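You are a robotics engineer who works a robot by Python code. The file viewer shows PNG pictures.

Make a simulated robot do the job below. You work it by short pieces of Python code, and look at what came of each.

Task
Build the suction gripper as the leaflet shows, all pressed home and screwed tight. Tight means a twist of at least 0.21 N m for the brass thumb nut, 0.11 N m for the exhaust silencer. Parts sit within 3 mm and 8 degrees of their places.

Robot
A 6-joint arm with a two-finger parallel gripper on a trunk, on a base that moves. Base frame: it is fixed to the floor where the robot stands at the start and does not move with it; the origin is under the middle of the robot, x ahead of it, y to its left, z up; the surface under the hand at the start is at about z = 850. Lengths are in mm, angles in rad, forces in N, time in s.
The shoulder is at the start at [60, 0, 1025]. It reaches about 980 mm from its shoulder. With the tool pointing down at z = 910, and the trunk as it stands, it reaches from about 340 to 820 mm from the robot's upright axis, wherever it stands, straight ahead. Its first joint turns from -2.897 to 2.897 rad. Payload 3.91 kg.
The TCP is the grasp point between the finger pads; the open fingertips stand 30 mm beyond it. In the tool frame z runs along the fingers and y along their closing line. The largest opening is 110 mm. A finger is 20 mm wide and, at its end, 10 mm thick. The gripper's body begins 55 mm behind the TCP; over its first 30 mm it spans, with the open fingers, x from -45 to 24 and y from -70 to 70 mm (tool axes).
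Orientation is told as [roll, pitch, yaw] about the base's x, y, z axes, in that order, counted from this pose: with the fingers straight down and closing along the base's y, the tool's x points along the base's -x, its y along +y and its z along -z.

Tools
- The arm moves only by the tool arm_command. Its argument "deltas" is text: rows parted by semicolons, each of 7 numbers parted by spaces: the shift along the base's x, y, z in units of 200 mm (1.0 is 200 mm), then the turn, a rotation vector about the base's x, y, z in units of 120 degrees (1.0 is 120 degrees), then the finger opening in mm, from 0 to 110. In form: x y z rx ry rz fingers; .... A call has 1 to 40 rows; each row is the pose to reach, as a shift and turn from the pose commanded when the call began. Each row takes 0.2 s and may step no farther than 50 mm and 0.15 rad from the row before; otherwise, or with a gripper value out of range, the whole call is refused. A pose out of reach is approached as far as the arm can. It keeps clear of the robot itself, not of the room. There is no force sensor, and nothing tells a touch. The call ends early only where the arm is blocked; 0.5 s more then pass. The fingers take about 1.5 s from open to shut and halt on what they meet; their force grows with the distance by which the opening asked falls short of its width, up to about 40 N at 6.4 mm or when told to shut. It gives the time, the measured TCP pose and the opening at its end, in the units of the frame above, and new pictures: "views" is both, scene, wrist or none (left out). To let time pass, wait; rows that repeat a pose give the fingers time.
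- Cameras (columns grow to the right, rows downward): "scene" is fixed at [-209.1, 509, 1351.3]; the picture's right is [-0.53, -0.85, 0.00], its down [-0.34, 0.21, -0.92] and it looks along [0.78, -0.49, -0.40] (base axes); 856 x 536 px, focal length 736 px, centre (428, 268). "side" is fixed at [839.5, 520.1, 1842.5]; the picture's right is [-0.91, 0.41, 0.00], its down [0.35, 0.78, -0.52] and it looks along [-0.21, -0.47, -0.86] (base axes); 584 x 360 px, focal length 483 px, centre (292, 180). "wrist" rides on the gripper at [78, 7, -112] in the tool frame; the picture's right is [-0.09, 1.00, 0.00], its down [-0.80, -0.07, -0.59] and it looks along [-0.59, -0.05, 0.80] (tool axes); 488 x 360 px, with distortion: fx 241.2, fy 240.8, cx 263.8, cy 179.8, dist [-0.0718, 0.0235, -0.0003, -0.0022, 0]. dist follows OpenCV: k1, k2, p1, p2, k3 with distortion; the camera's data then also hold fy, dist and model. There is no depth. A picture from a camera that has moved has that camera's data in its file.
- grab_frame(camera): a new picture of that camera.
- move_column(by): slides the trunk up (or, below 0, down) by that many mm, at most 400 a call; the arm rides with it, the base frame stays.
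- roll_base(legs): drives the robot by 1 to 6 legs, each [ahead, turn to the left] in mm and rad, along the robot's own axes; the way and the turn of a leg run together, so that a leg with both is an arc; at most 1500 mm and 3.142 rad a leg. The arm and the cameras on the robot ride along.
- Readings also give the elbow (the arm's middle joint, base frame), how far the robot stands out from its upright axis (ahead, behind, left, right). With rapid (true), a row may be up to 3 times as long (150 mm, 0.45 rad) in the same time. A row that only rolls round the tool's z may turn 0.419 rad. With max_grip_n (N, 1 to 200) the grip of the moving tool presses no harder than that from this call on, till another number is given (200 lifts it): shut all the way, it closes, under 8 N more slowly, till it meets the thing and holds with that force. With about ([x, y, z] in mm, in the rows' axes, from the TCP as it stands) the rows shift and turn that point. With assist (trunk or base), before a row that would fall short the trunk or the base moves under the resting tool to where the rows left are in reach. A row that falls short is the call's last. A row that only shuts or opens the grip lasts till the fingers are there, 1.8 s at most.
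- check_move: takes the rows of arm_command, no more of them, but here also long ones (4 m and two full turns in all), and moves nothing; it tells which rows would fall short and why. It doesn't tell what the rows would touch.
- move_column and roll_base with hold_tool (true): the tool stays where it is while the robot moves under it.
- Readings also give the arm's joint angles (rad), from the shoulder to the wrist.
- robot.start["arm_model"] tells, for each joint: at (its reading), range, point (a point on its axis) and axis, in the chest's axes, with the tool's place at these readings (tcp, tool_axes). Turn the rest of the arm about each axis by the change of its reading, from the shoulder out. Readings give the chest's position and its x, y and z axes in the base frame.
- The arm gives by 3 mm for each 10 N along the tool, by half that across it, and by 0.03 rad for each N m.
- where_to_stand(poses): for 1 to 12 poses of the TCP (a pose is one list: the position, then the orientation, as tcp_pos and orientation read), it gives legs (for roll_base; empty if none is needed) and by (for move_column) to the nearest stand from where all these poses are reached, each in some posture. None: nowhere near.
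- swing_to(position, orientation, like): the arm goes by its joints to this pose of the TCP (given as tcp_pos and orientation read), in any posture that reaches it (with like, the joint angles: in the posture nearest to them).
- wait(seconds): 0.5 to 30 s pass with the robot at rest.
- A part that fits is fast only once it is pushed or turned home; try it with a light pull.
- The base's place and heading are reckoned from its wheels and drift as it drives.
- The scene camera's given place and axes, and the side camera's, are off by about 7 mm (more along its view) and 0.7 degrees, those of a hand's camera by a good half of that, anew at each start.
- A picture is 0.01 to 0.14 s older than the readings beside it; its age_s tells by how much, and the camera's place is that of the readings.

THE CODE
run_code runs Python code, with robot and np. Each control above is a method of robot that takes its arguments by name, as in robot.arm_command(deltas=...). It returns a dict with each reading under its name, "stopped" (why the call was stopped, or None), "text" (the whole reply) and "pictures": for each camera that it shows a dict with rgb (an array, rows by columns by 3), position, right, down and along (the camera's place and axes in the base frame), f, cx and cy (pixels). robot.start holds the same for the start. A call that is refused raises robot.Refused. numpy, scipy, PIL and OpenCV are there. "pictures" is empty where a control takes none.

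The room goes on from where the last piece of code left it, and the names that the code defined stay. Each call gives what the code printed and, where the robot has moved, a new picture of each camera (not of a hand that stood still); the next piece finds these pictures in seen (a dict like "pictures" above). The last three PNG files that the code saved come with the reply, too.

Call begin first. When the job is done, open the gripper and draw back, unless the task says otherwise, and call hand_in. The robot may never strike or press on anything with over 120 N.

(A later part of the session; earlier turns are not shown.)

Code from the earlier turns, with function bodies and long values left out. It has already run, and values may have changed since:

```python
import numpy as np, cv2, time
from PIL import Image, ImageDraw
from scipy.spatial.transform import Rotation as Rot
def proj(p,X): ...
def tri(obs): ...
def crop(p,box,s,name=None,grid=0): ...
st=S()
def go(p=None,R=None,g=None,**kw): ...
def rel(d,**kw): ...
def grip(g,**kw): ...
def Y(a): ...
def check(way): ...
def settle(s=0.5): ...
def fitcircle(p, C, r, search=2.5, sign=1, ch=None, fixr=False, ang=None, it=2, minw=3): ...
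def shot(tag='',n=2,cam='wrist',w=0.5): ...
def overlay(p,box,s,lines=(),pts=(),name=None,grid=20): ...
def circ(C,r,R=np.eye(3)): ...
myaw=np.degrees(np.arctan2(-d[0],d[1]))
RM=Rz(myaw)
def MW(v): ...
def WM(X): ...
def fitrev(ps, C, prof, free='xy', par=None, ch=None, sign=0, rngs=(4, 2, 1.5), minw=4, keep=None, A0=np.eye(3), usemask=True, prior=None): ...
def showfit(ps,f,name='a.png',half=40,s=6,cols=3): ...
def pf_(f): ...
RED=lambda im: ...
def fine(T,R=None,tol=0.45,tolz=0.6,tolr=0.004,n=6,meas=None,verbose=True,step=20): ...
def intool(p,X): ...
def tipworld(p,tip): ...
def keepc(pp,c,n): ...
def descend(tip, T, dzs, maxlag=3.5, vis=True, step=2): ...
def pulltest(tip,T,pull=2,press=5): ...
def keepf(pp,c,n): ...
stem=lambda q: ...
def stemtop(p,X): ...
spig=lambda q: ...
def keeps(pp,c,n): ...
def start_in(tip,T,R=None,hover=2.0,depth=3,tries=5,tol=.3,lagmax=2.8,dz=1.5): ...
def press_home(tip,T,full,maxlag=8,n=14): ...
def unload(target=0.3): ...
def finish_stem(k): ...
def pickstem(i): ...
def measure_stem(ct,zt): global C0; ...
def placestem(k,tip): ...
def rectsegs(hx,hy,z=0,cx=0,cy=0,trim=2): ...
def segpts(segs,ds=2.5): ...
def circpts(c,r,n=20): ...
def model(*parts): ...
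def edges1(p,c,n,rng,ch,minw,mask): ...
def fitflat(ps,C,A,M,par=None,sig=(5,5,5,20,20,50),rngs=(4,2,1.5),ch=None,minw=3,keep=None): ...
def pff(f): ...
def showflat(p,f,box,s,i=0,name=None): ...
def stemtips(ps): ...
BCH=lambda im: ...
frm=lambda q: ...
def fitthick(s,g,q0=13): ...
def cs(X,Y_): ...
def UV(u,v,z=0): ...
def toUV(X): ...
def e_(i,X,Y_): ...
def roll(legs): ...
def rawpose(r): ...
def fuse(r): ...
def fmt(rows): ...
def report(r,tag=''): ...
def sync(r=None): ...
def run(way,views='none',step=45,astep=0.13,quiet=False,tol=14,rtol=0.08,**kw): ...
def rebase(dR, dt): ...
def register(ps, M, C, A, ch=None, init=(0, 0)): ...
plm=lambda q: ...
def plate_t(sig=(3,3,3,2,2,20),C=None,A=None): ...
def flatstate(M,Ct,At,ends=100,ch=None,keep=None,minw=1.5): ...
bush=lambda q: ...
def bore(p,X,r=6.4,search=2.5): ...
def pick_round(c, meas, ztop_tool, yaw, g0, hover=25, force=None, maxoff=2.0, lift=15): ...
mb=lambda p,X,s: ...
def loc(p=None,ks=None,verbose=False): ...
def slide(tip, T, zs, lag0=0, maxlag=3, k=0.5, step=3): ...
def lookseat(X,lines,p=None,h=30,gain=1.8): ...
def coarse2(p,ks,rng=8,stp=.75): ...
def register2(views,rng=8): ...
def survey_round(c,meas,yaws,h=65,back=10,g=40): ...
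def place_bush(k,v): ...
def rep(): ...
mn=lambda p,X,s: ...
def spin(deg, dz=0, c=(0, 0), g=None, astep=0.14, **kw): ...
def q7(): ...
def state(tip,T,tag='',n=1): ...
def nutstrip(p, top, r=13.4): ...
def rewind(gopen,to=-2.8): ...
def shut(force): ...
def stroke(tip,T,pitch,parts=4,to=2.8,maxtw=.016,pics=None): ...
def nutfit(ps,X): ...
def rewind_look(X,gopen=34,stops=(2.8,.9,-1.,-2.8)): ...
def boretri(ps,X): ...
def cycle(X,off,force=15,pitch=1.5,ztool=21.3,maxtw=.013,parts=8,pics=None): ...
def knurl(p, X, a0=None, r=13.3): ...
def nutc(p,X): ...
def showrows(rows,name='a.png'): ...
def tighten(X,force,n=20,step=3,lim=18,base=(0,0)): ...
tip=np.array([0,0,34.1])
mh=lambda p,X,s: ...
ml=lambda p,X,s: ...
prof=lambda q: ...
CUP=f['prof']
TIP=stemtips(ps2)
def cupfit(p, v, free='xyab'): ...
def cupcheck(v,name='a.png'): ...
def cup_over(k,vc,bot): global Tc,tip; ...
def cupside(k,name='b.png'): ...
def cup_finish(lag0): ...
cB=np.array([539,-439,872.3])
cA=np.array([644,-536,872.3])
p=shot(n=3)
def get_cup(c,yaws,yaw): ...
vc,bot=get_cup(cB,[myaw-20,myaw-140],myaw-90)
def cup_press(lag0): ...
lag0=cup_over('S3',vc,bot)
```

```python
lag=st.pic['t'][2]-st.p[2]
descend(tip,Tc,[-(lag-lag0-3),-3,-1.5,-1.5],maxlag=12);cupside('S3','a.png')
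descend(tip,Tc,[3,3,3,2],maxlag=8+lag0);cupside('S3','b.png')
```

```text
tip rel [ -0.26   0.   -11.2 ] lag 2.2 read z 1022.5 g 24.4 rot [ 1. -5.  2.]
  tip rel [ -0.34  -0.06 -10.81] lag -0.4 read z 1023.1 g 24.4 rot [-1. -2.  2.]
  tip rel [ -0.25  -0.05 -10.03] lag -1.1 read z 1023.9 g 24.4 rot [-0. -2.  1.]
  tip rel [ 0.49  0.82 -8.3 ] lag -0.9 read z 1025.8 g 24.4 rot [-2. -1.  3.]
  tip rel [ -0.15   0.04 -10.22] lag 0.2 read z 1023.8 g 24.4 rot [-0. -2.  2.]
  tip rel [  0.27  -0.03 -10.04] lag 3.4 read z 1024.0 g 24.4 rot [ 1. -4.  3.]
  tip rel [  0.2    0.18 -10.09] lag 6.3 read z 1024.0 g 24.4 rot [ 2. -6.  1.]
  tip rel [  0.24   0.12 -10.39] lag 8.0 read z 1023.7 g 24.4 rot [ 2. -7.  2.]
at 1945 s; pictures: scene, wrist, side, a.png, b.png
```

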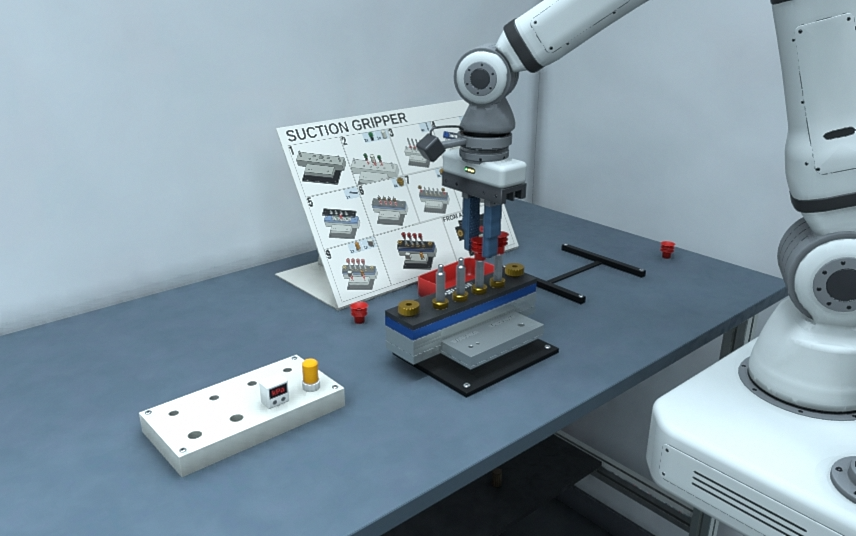

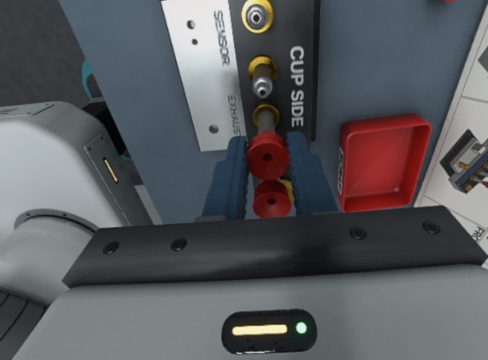

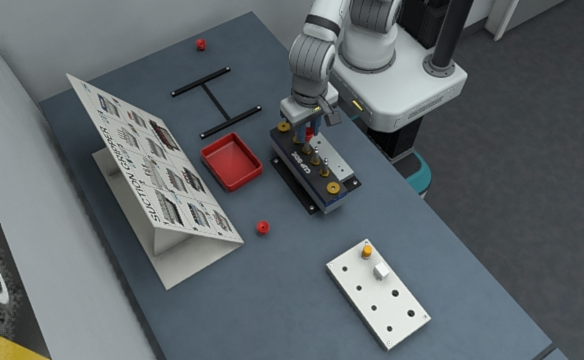

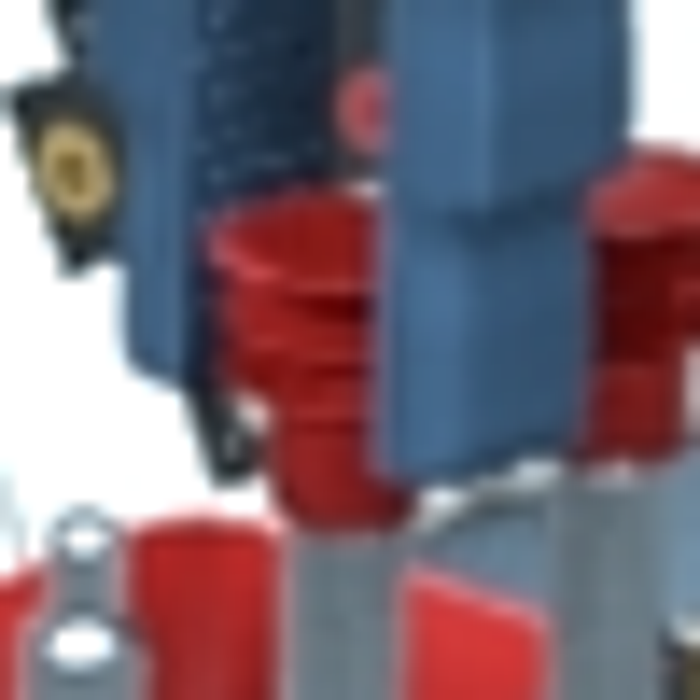

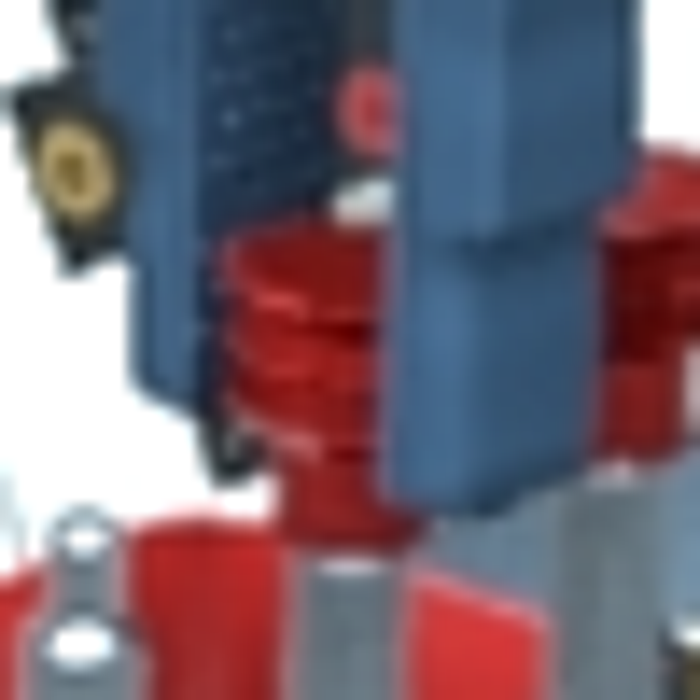

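```python
def cup_release(lag0):
    unload(lag0+1);grip(36,quiet=True);settle(.5);st.held=None
    rel([0,0,30],step=8,quiet=True);rel([0,0,35],quiet=True);settle();sync()
cup_release(lag0)
go([cA[0],cA[1],1080],Y(myaw-90),42,quiet=True)
cA[2]=873
vc,bot=get_cup(cA,[myaw-20,myaw-140],myaw-90)
```

```text
[ 643.64 -536.66  873.  ] 4.63 0.16666666666666666
   [ 642.33 -539.32  873.  ] 2.84 1.0
surveyed [ 642.94 -537.36  875.42] [1.04, 1.04]
Traceback (most recent call last):
  File "code156", line 7, in <module>
    vc,bot=get_cup(cA,[myaw-20,myaw-140],myaw-90)
           ~~~~~~~^^^^^^^^^^^^^^^^^^^^^^^^^^^^^^^
  File "code153", line 3, in get_cup
    assert abs(X[2]-872.3)<3
           ^^^^^^^^^^^^^^^^^
AssertionError
at 1959 s; pictures: scene, wrist, side
```

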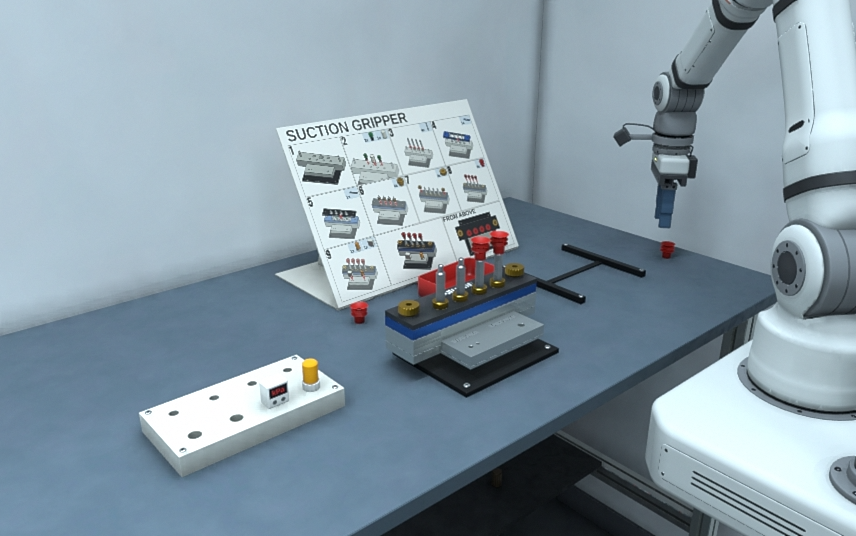

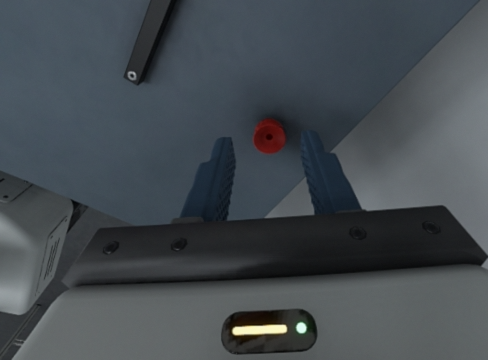

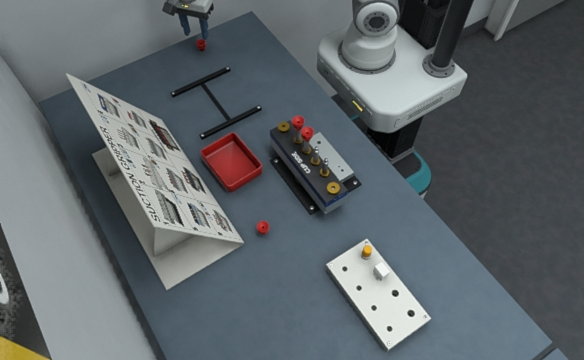

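```python
cA=np.array([642.33,-539.32,873.])
vc,bot=get_cup(cA,[myaw-140,myaw-20],myaw-90)
```

```text
[ 641.93 -539.18  873.  ] 2.81 1.0
   [ 641.55 -539.61  873.  ] 2.8 0.9583333333333334
surveyed [ 641.76 -539.54  872.43] [0.15, 0.15]
fine 3 at [ 641.72 -538.92  923.85] err [-0.04  0.61 -0.58] rot [ 1.6 -2.9  3.1]
seen [ 641.77 -539.61  872.43] 2.8 1.0
fine 5 at [ 642.98 -538.94  889.56] err [1.21 0.68 0.14] rot [-3.4 -1.5  2.5]
in tool [-0.4  -1.22 17.2 ] 2.9 1.0
gripped [-1.09 -0.09 17.83] 24.9 2.92
lifted [-1.1  -0.11 17.83] 24.9 2.93
hole [-1.1  -0.12 17.83] lip [-1.54  0.04 12.53] fit top [-1.48  0.47 12.53] bottom [-0.46 -1.02 39.77] tilt [28.26 59.36] inl 0.89 g 24.9
at 1986 s; pictures: scene, wrist, side, a.png
```

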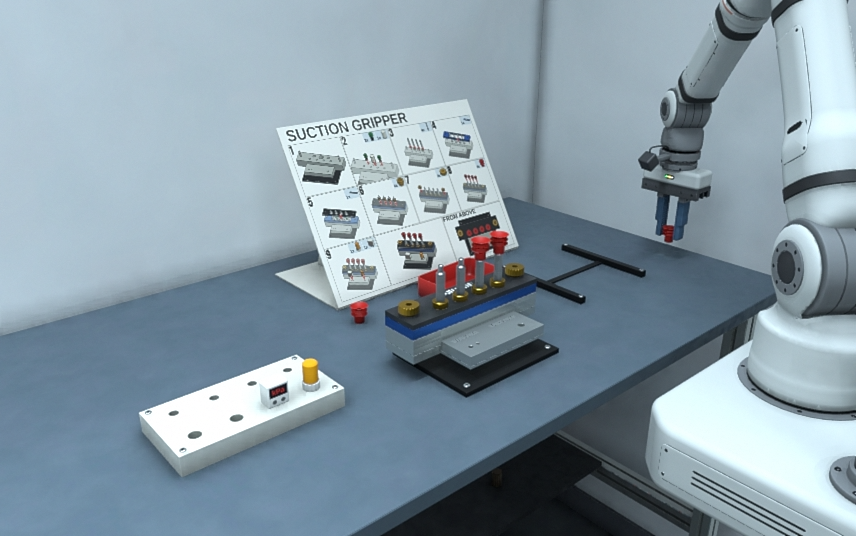

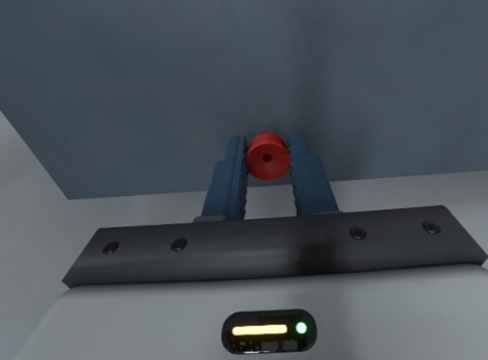

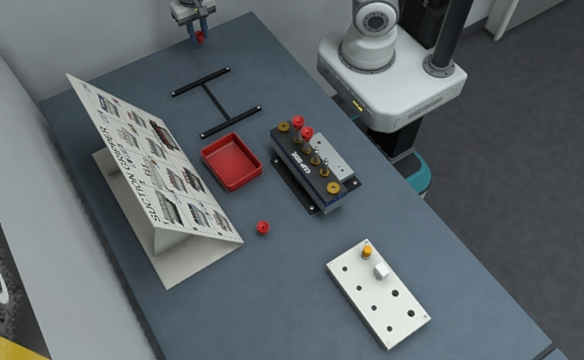

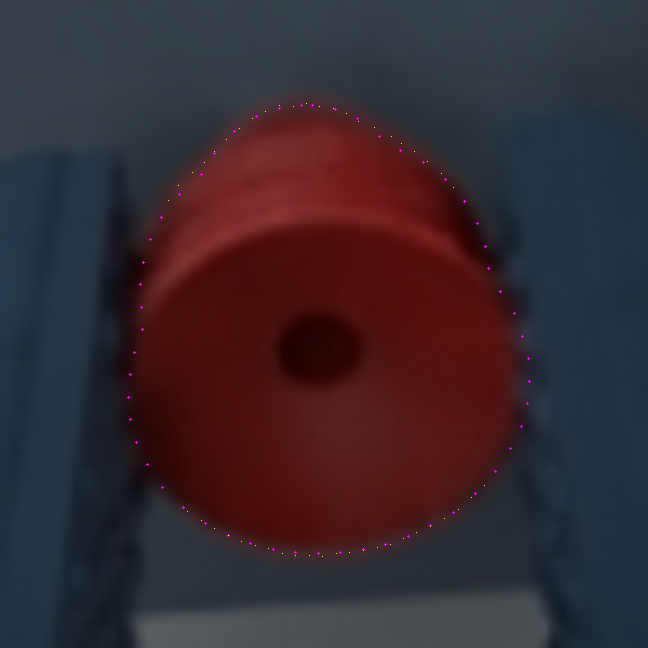

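```python
rel([0,0,-27],step=5,quiet=True);rel([0,0,-3.2],step=1.5,quiet=True);settle();print(fuse(st.last)[0],st.p)
grip(30,quiet=True);settle(.8);grip(38,quiet=True)
p=shot(n=3);f=mh(p,[*p['t'][:2],872.6],2);print(f['C'],intool(p,f['C']),f['inl'])
def regrip_centre(c,ztool,meas,tol=.45):
    for i in range(8):
        p=shot(n=2);f=meas(p,c,2);c=f['C'];v=intool(p,c)
        e=c+[0,0,ztool]-p['t'];print('   off',v)
        if abs(v[1])<tol and abs(v[0])<.8 and abs(e[2])<.9: return c
        rel(e*.7,quiet=True)
    return c
c=regrip_centre(f['C'],17,mh)
shut(25);p=shot(n=2);vc=intool(p,mh(p,c,1.5)['C']);rel([0,0,30],step=4,quiet=True)
vc,bot=cupcheck(vc)
```

```text
[ 642.48 -538.22  889.87] [ 641.77 -539.61  889.23]
[ 641.82 -538.47  872.6 ] [-0.08 -0.73 17.11] 1.0
   off [-0.08 -0.71 17.11]
   off [ 0.71 -0.15 16.82]
hole [ 0.44  0.09 16.92] lip [ 0.12  0.2  11.62] fit top [ 0.58  0.26 11.61] bottom [ 0.76  0.06 38.91] tilt [5.17 8.04] inl 0.98 g 24.8
at 1998 s; pictures: scene, wrist, side, a.png
```

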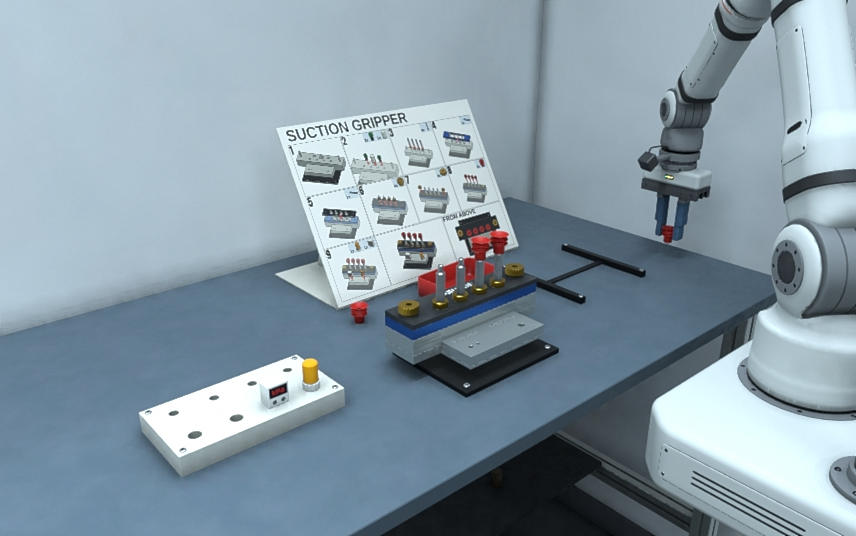

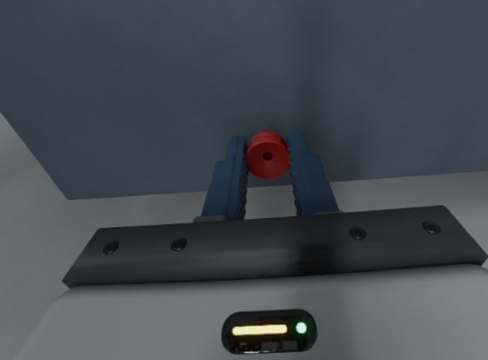

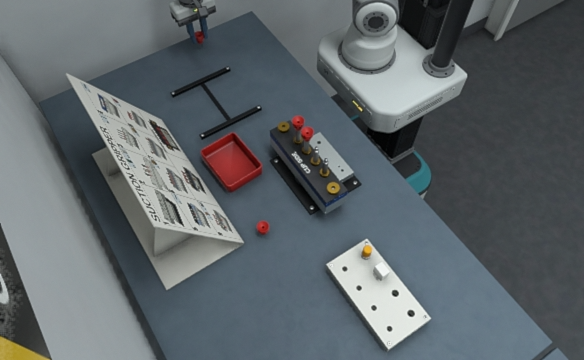

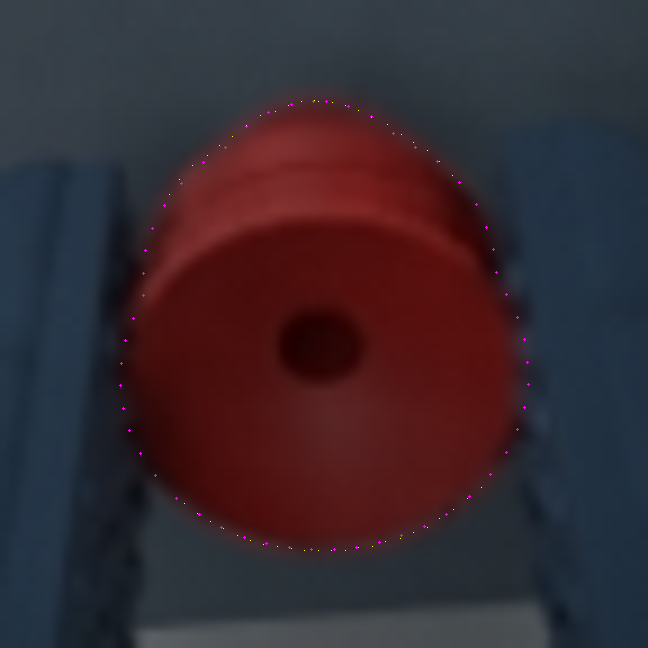

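```python
lag0=cup_over('S2',vc,bot)
z=cup_press(lag0)
v2,b2=cupcheck(vc);cupside('S2')
```

```text
loc ['P1', 'P2', 'B1'] [ 1.02 -1.04 -0.17 -0.29 -0.31  0.07] 0.09949913684861733
stem tip seen (array([ 0.11, -0.19,  0.  ]), np.float64(1.71), 0.9583333333333334) cup [ 0.46  0.08 16.92]
align 3 tip err [0.33 0.   0.04] rot [-3.3  0.2  0.5]
  tip [-0.54  0.58  0.85] lag -0.1 3 side [-0.4  0.7]
  tip [ 0.47 -0.03 -0.55] lag 0.2 3 side [0.4 0.3]
  tip [ 0.49 -0.49 -2.55] lag -0.3 3 side [ 0.6 -0.2]
  tip [ 0.36 -0.56 -2.66] lag 1.3 3 side [ 0.6 -0.4]
  tip [ 0.16 -0.45 -4.35] lag 1.6 3 side [ 0.6 -0.5]
  tip [-0.1  -0.46 -6.04] lag 2.0 3 side [ 0.3 -0.7]
  tip rel [ 0.27 -0.18 -7.35] lag 2.7 read z 1026.4 g 24.1 rot [-1. -3.  1.]
  tip rel [  0.19  -0.25 -10.2 ] lag 1.8 read z 1023.5 g 24.1 rot [-2. -2.  2.]
  tip rel [  0.53   0.33 -10.64] lag 3.4 read z 1023.1 g 24.1 rot [-3. -2.  2.]
  tip rel [  0.55   0.3  -11.1 ] lag 4.9 read z 1022.6 g 24.1 rot [-3. -1.  2.]
  tip rel [  0.24   0.01 -11.19] lag 6.9 read z 1022.5 g 24.1 rot [-0. -3.  2.]
  tip rel [  0.39   0.22 -11.23] lag 8.8 read z 1022.5 g 24.1 rot [-0. -3.  2.]
end -11.234202215610026
hole [ 0.44  0.07 16.92] lip [-0.02  0.13 11.62] fit top [ 0.89  0.11 11.62] bottom [ 0.36  0.1  38.91] tilt [-19.2   -2.39] inl 0.98 g 24.1
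at 2024 s; pictures: scene, wrist, side, a.png, b.png
```

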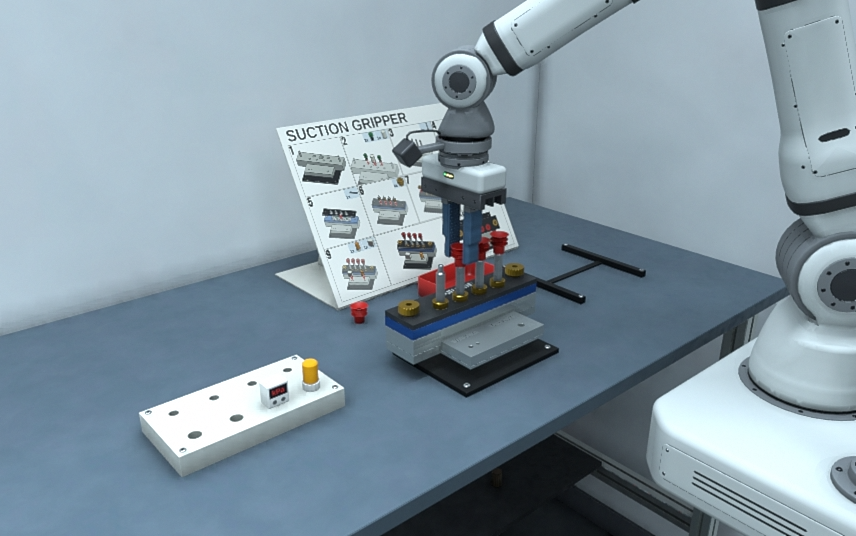

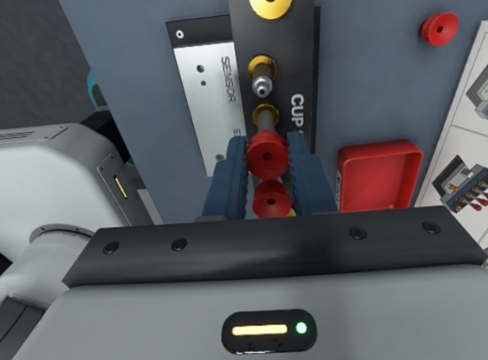

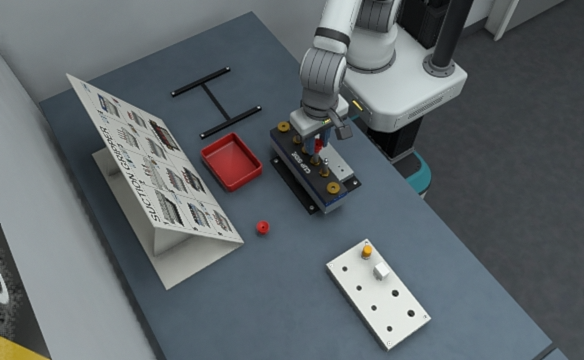

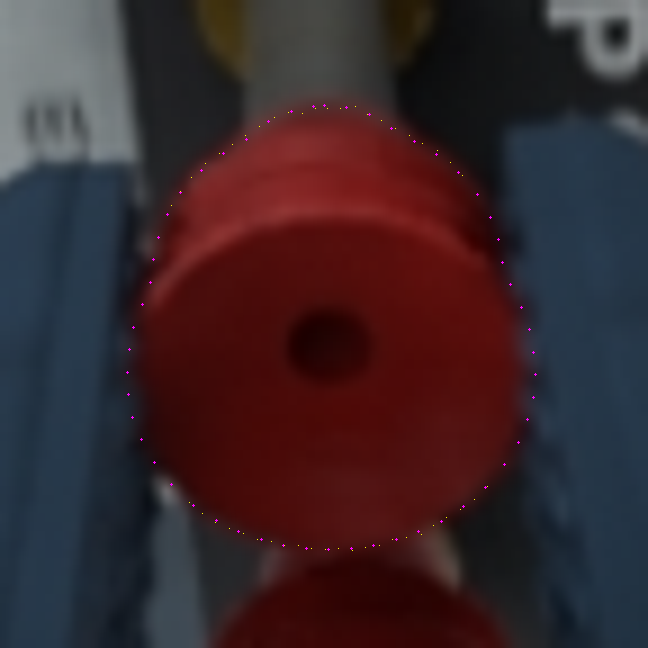

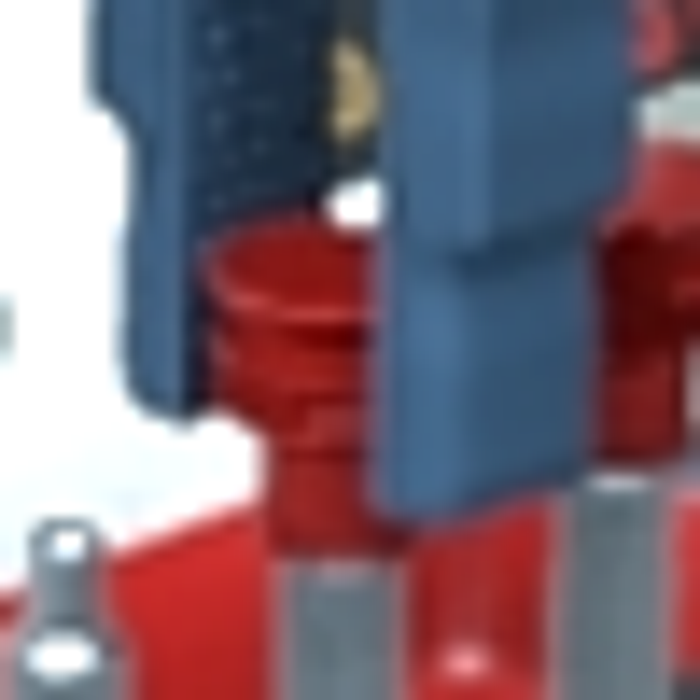

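```python
cup_release(lag0)
cD=np.array([705,69,872.6])
go([cD[0]-10,cD[1],1085],Y(myaw-70),42,quiet=True)
go(cD+[0,0,85]+Y(myaw-70)[:,0]*12,quiet=True,step=25);p=shot(n=2)
g=fitcircle(p,cD+[0,0,5],13.3,search=6,sign=-1,ch=RED,minw=3,it=3,ang=np.degrees(np.arctan2(*(cD-p['position'])[1::-1]))+np.array([-105,105]));print(g['C'],g['r'],g['inl'])
cD[:2]=g['C'][:2]
X=survey_round(cD,mh,[myaw-80,myaw+15],h=75,back=12,g=42);assert abs(X[2]-872.3)<3
go([X[0],X[1],st.p[2]],Y(myaw-20),quiet=True)
fine(X+[0,0,50],tol=1.5,tolz=1.5,tolr=.004,n=3,step=20)
fine(X+[0,0,17],tol=.8,tolz=.6,tolr=.005,n=3,step=7)
c=regrip_centre(X,17,mh)
shut(25);p=shot(n=2);vc=intool(p,mh(p,c,1.5)['C']);rel([0,0,30],step=4,quiet=True)
vc,bot=cupcheck(vc)
```

```text
[704.26  69.65 877.6 ] 13.525669733013965 1.0
   [704.54  69.26 872.6 ] 2.76 1.0
   [704.01  69.24 872.6 ] 2.78 1.0
surveyed [704.39  69.22 872.25] [0.22, 0.22]
fine 1 at [703.14  69.94 922.9 ] err [-1.25  0.72  0.65] rot [-1.2 -2.3  2.9]
fine 3 at [703.74  69.52 888.89] err [-0.65  0.3  -0.36] rot [-4.   1.1 -3.1]
   off [-0.64  0.38 16.64]
hole [-1.62 -0.05 16.41] lip [-1.82 -0.01 11.11] fit top [-1.05 -0.29 11.11] bottom [-1.73  0.21 38.4 ] tilt [ 13.48 -27.93] inl 0.96 g 24.7
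at 2050 s; pictures: scene, wrist, side, a.png
```

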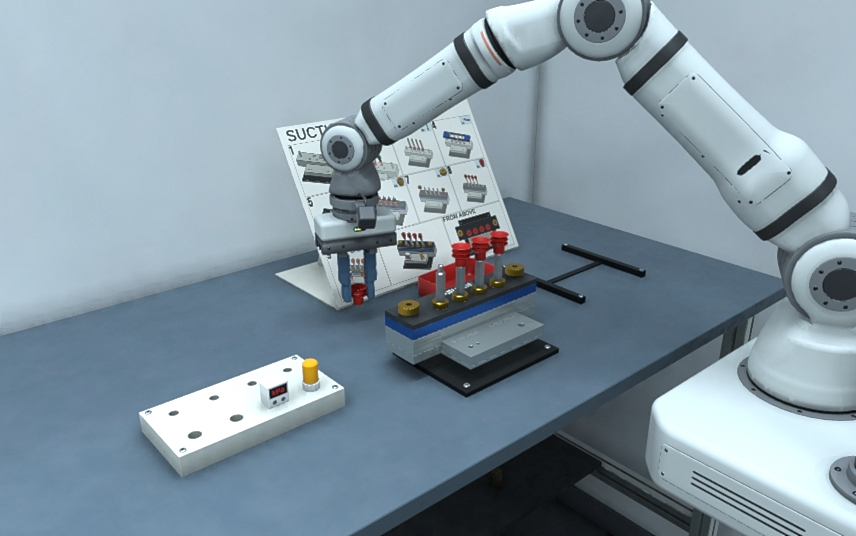

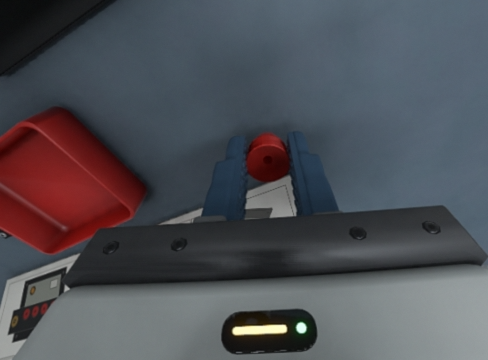

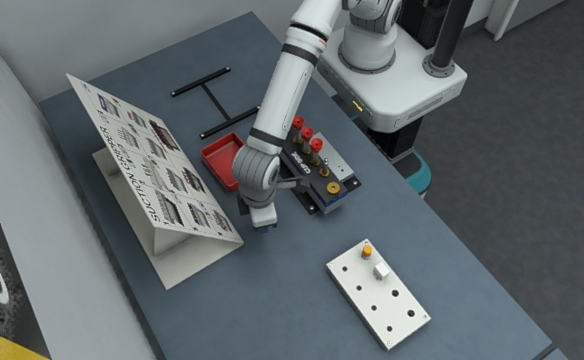

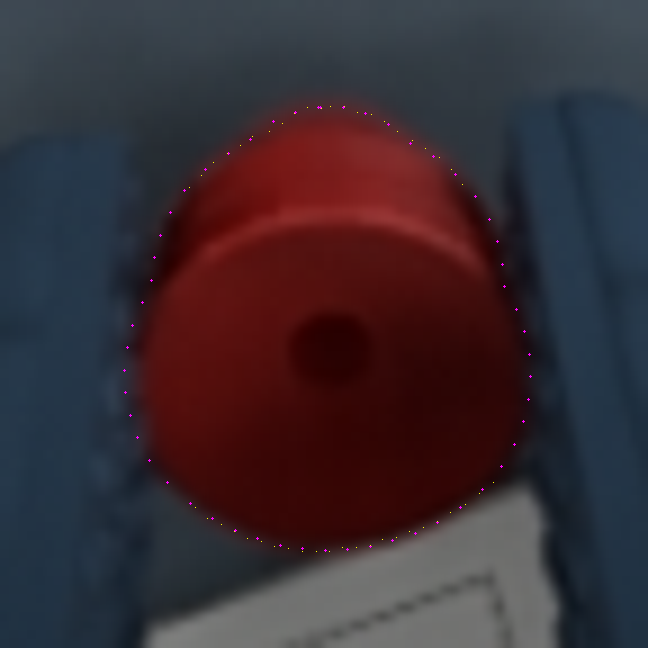

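```python
lag0=cup_over('S1',vc,bot)
z=cup_press(lag0)
v2,b2=cupcheck(vc);cupside('S1')
```

```text
loc ['P1', 'P2', 'B1'] [ 0.28  0.36 -0.14 -0.03 -0.1   0.05] 0.057479748250098224
stem tip seen (array([ 0.01, -0.2 ,  0.  ]), np.float64(1.57), 1.0) cup [-2.94  0.71 16.41]
align 3 tip err [-0.21 -0.22  0.22] rot [ 0.6 -0.4  0.8]
  tip [-0.16 -0.14  0.4 ] lag -0.6 3 side [-0.2 -0.2]
  tip [ 0.71 -0.62 -1.59] lag -0.9 3 side [ 0.6 -0.7]
  tip [ 0.82 -0.53 -2.12] lag 0.1 3 side [ 1.  -0.8]
  tip [-0.57 -0.59 -3.65] lag 0.4 3 side [-0.1 -1.1]
  tip [-0.22 -0.42 -6.68] lag -0.7 3 side [ 0.1 -1.1]
  tip [ 0.54 -0.13 -8.49] lag -0.5 3 side [ 0.7 -1. ]
  tip rel [ 0.67 -0.14 -9.81] lag 0.4 read z 1023.4 g 24.7 rot [-1. -1.  3.]
  tip rel [  0.71  -0.35 -11.47] lag 0.7 read z 1021.8 g 24.7 rot [-0. -2.  1.]
  tip rel [  0.63  -0.19 -12.27] lag 1.9 read z 1020.9 g 24.7 rot [ 1. -3.  1.]
  tip rel [  0.3   -0.46 -13.48] lag 2.7 read z 1019.6 g 25.0 rot [ 1. -4.  0.]
  tip rel [  0.31  -0.65 -15.3 ] lag 2.9 read z 1017.9 g 24.6 rot [ 2. -3.  2.]
  tip rel [  0.3   -0.58 -16.57] lag 3.7 read z 1016.6 g 24.6 rot [ 3. -4.  2.]
  tip rel [  0.66  -0.47 -17.32] lag 4.9 read z 1015.9 g 24.6 rot [ 2. -3.  2.]
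  tip rel [  0.88  -0.37 -17.34] lag 6.9 read z 1016.0 g 24.6 rot [ 2. -4.  0.]
  tip rel [  0.73  -0.37 -17.47] lag 8.8 read z 1015.8 g 24.6 rot [ 5. -8.  2.]
end -17.468627883824865
hole [-2.02  0.43 16.41] lip [-5.64 -0.12 11.1 ] fit top [-4.08  0.2  11.11] bottom [-4.05  0.05 38.4 ] tilt [-0.07  5.44] inl 1.00 g 24.6
at 2078 s; pictures: scene, wrist, side, a.png, b.png
```

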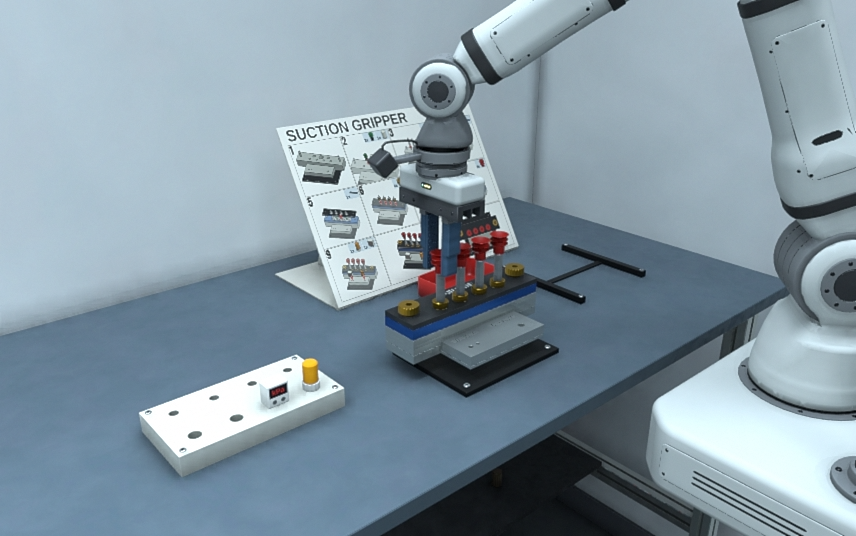

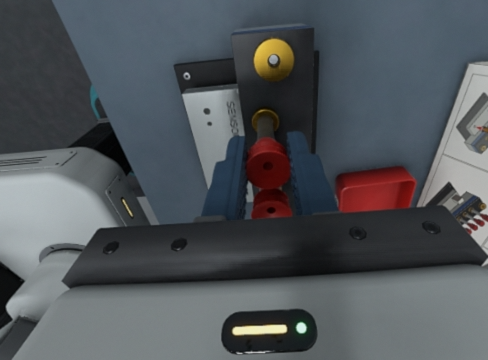

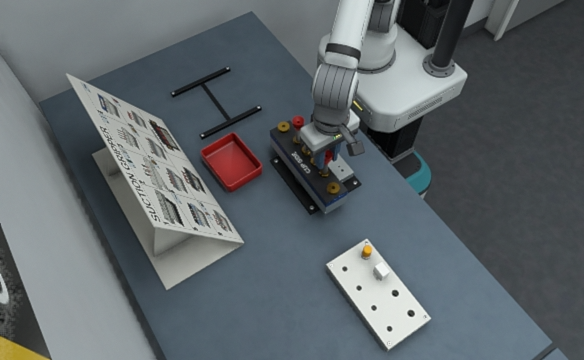

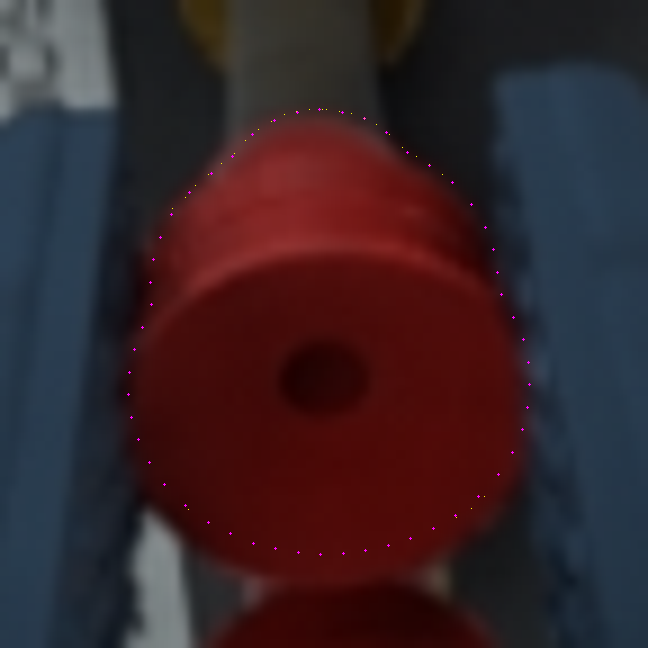

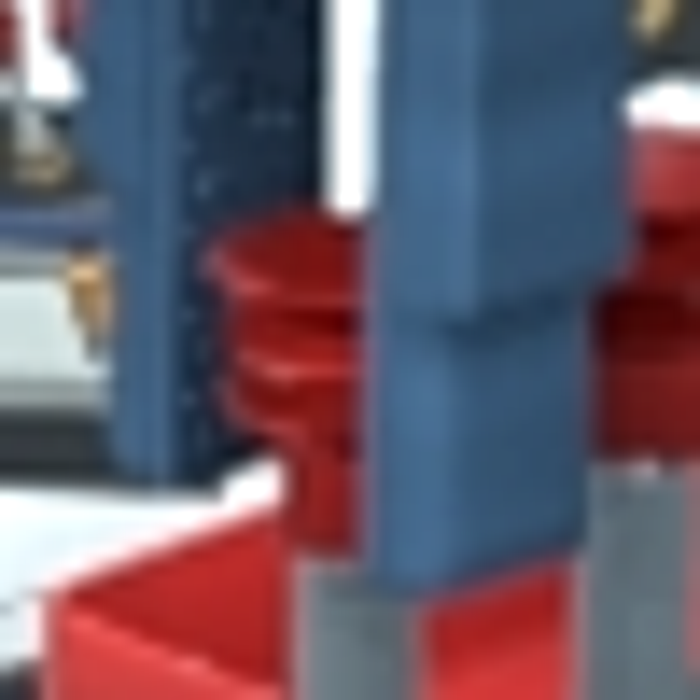

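```python
unload(lag0+1);grip(36,quiet=True);settle(.5);st.held=None
rel([0,0,36],step=8,quiet=True);rel([0,0,35],quiet=True);settle();sync()
go(MW([-70,0,185]),Y(myaw),110,quiet=True)
Rv3=Rot.from_rotvec(RM[:,1]*np.radians(-50)).as_matrix()@Y(myaw)
check([(MW([-75,0,150]),Rv3,110),(MW([-70,0,105]),Rv3,110)])
go(MW([-75,0,150]),Rv3,110,quiet=True);go(MW([-70,0,105]),Rv3,110,quiet=True,step=15)
p=shot(n=6);pv=p
q=dict(p);q['rgb']=np.clip(p['rgb']*1.6,0,255).astype(np.uint8)
u=proj(p,MW([0,0,60]));print(u,WM(p['position']))
box=(u[0]-150,u[1]-65,u[0]+150,u[1]+60)
Image.fromarray(np.array(crop(q,box,5))[::-1,::-1]).save('a.png')
for k in('S1','S2','S3','S4'):
    f=fitrev([p],TIP[k]+[0,0,16],CUP,free='yz',ch=RED,rngs=(3,2,1.5),minw=2);print(k,WM(f['C']),f['inl'])
```

```text
every row is in reach
[267.  129.7] [-203.59    2.91  114.51]
S1 [ 0.51 54.32 99.96] 0.45
S2 [ 0.19 18.01 99.79] 0.3855421686746988
S3 [  0.07 -18.08  99.68] 0.4146341463414634
S4 [ -0.02 -54.04  99.73] 0.34146341463414637
at 2089 s; pictures: scene, wrist, side, a.png
```

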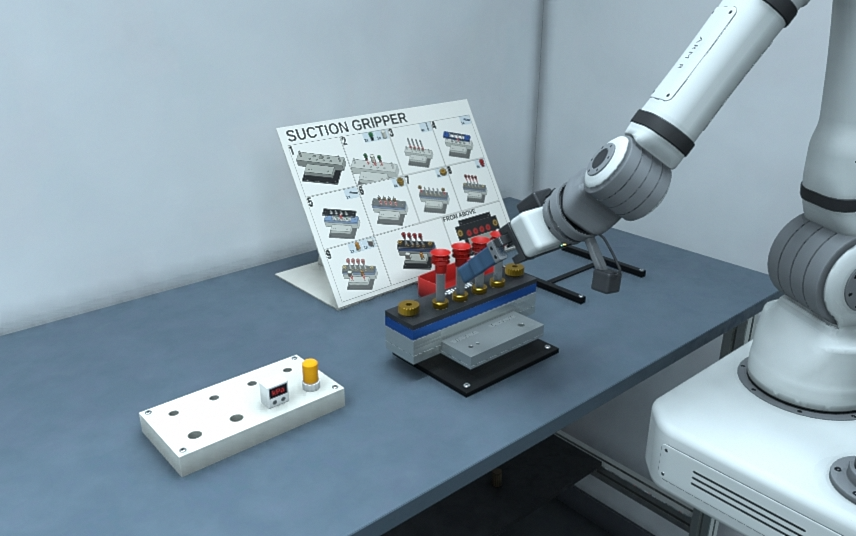

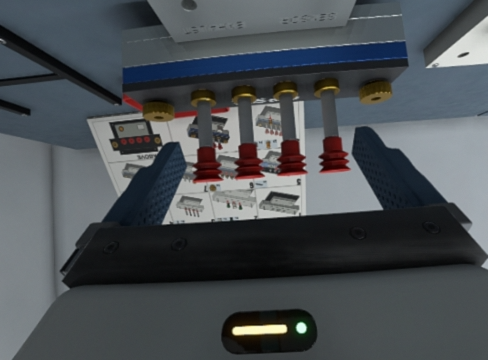

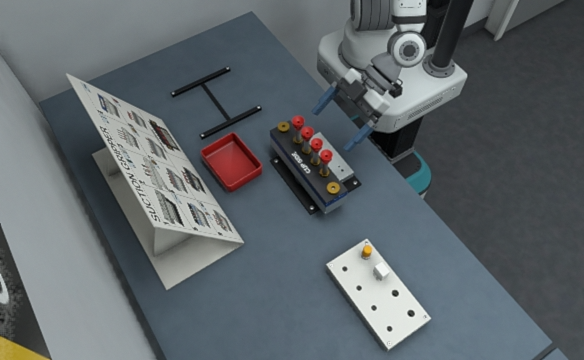

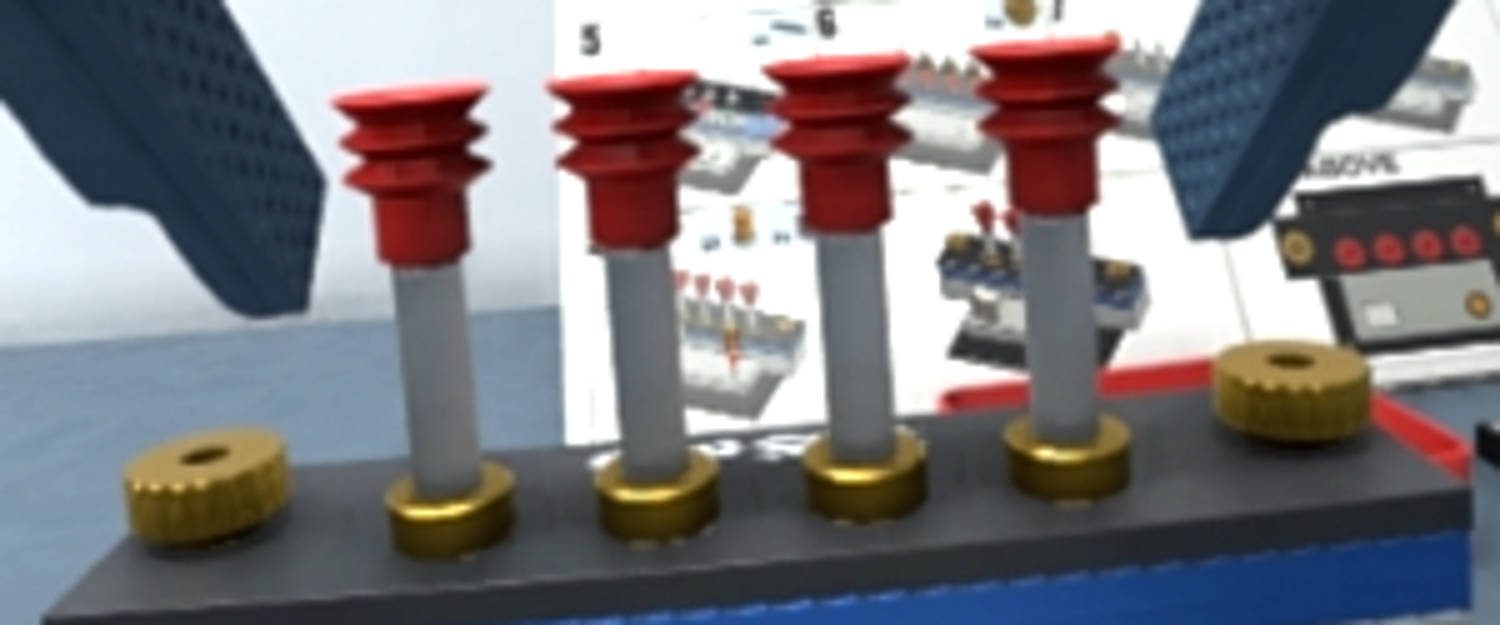

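```python
go(MW([-80,0,160]),Rv3,110,quiet=True,step=20);go(MW([-90,60,190]),Y(myaw),110,quiet=True)
cS=np.array([528,225,908.]);cN=np.array([521,274,906.])
mid=(cS+cN)/2
go([mid[0],mid[1],1080],quiet=True)
pr=[]
for ya in(-90,0,90):
    R=Y(myaw+ya);go(mid+[0,0,75]+R[:,0]*15,R,110,quiet=True,step=35);pr.append(shot(n=5))
Rt=Rot.from_rotvec(RM[:,1]*np.radians(-45)).as_matrix()@Y(myaw)
go(mid+[0,0,110],Y(myaw),quiet=True)
check([(mid+RM@[-50,0,70],Rt,110),(mid+RM@[-50,0,25],Rt,110)])
go(mid+RM@[-50,0,70],Rt,110,quiet=True);go(mid+RM@[-50,0,25],Rt,110,quiet=True,step=15);pr.append(shot(n=6))
ims=[]
for p in pr:
    u=proj(p,mid-[0,0,15]);ims.append(np.array(crop(p,(u[0]-65,u[1]-50,u[0]+65,u[1]+50),5.5,grid=10)))
Image.fromarray(np.vstack([np.hstack(ims[:2]),np.hstack(ims[2:])])).save('a.png')
```

```text
every row is in reach
at 2111 s; pictures: scene, wrist, side, a.png
```

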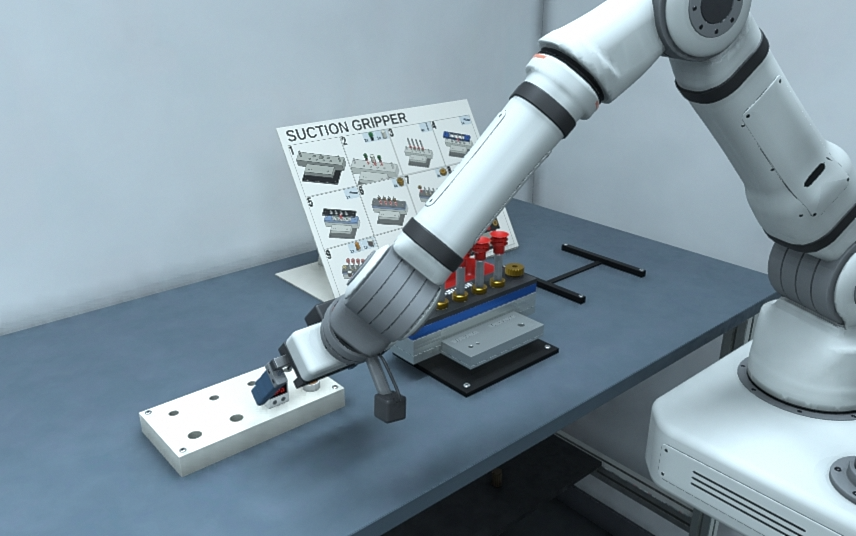

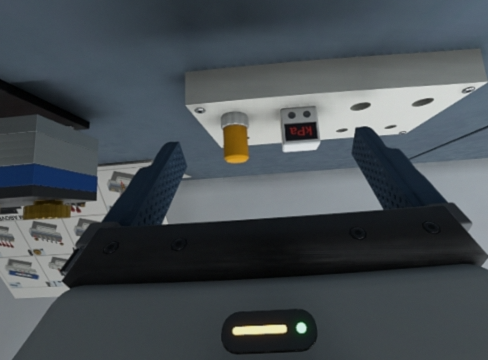

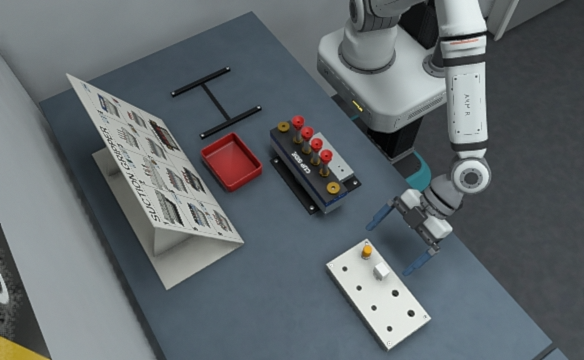

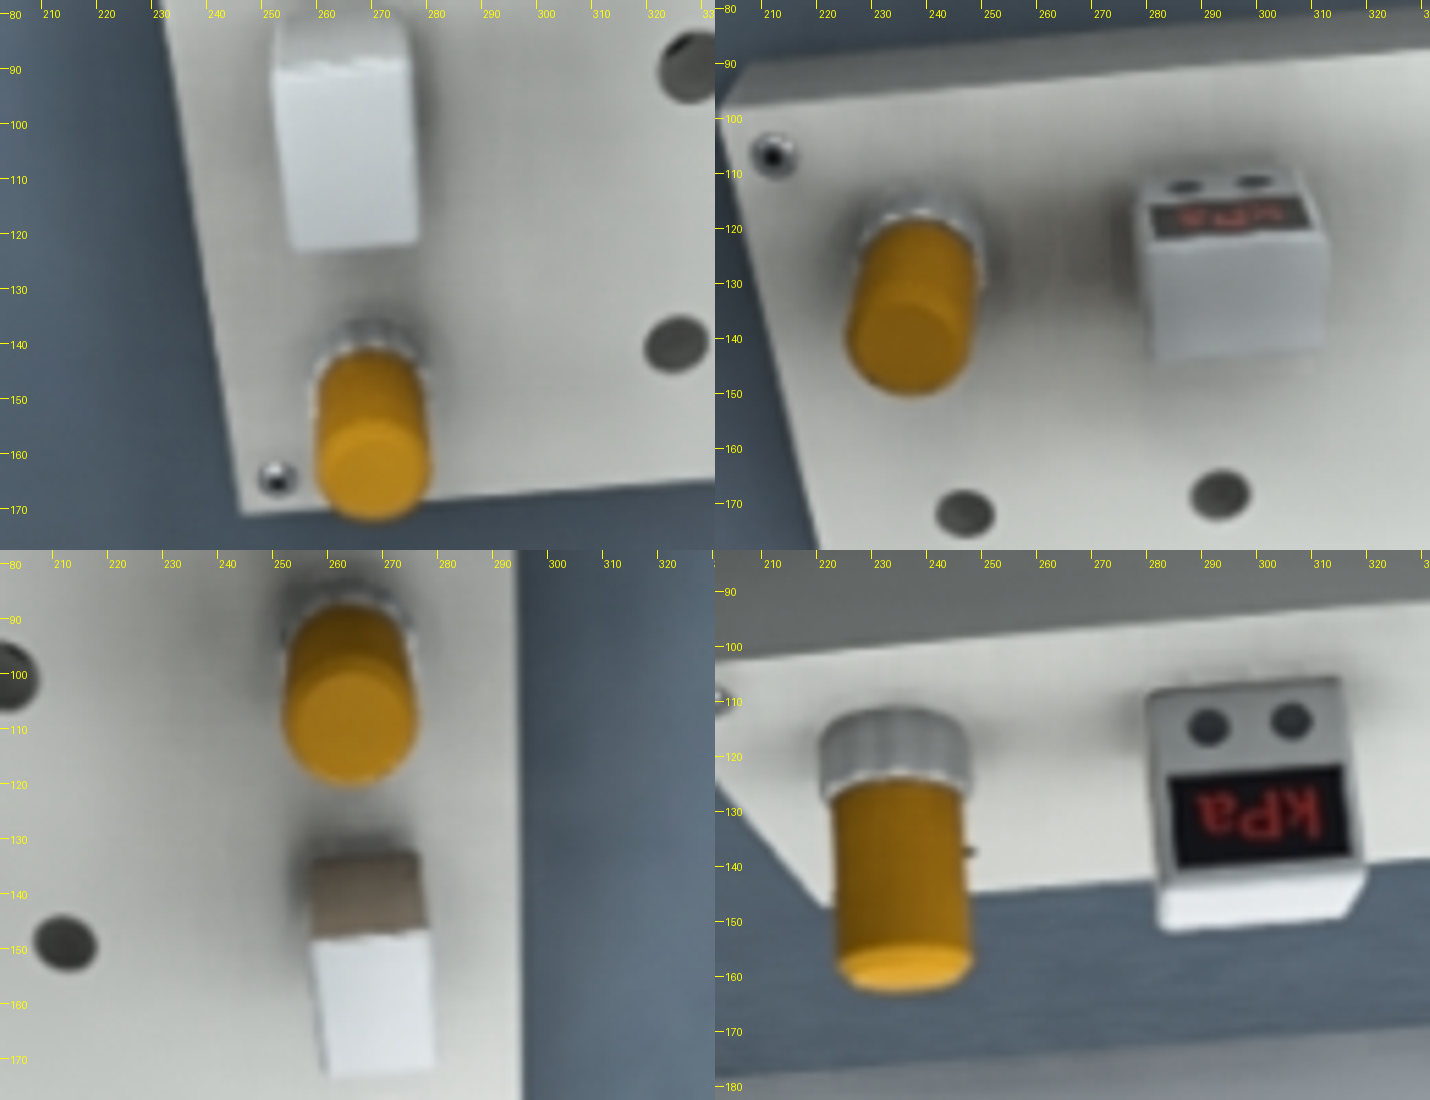

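```python
X0,e=tri([(pr[0],np.array([270.3,163.5])),(pr[1],np.array([236.3,141.8])),(pr[2],np.array([264,109.5])),(pr[3],np.array([236,158.5]))]);print(X0,e)
ORG=lambda im:im[...,0]-im[...,2]
f=fitrev(pr,X0,lambda q:[(q[0],-q[1]),(q[0],-1),(q[0]-1,0)],free='xyz',par=[9,26],ch=ORG,rngs=(3,2,1.5),minw=3);pf_(f);fS=f
showfit(pr,f,half=32,s=6,cols=4)
def boxsegs(q):
    hx,hy,h=q
    return model(segpts(rectsegs(hx,hy,0)),segpts([((sx*hx,sy*hy,-2),(sx*hx,sy*hy,-h+2)) for sx in(-1,1) for sy in(-1,1)]),segpts(rectsegs(hx,hy,-h)))
def keepbox(p,P,c):
    # only edges of faces that look at the camera
    o=RM.T@(p['position']-cN0);hx,hy=np.abs(P[:,0]).max(),np.abs(P[:,1]).max()
    vis=(P[:,2]>-.01)
    for ax,hh in((0,hx),(1,hy)):
        for sg in(-1,1):
            if sg*o[ax]>hh+8: vis|=np.abs(P[:,ax]-sg*hh)<.01
    return vis
cN0,e=tri([(pr[0],np.array([265.8,105.8])),(pr[1],np.array([296.5,132])),(pr[2],np.array([269.5,160])),(pr[3],np.array([299.5,146]))]);print(cN0,e)
g=fitflat(pr,cN0,RM,boxsegs,par=[10,14,30],keep=keepbox,rngs=(3,2,1.5),minw=2,sig=(5,5,5,3,3,50));pff(g);fN=g
ims=[]
for i,p in enumerate(pr):
    u=proj(p,g['C']-[0,0,12]);ims.append(showflat(p,g,(u[0]-32,u[1]-32,u[0]+32,u[1]+32),6,i))
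Image.fromarray(np.hstack(ims)).save('b.png')
```

```text
[528.25 224.66 911.01] [0.47, 0.46, 0.76, 0.61]
C [528.   224.56 912.01] tilt [0. 0.] par [ 8.99 25.6 ] n 237 inl 0.82 med 0.15
[520.09 274.   904.55] [0.42, 0.47, 0.39, 0.75]
Traceback (most recent call last):
  File "code164", line 17, in <module>
    g=fitflat(pr,cN0,RM,boxsegs,par=[10,14,30],keep=keepbox,rngs=(3,2,1.5),minw=2,sig=(5,5,5,3,3,50));pff(g);fN=g
IndexError: boolean index did not match indexed array along axis 0; size of axis is 96 but size of corresponding boolean axis is 100
at 2111 s; pictures: a.png
```

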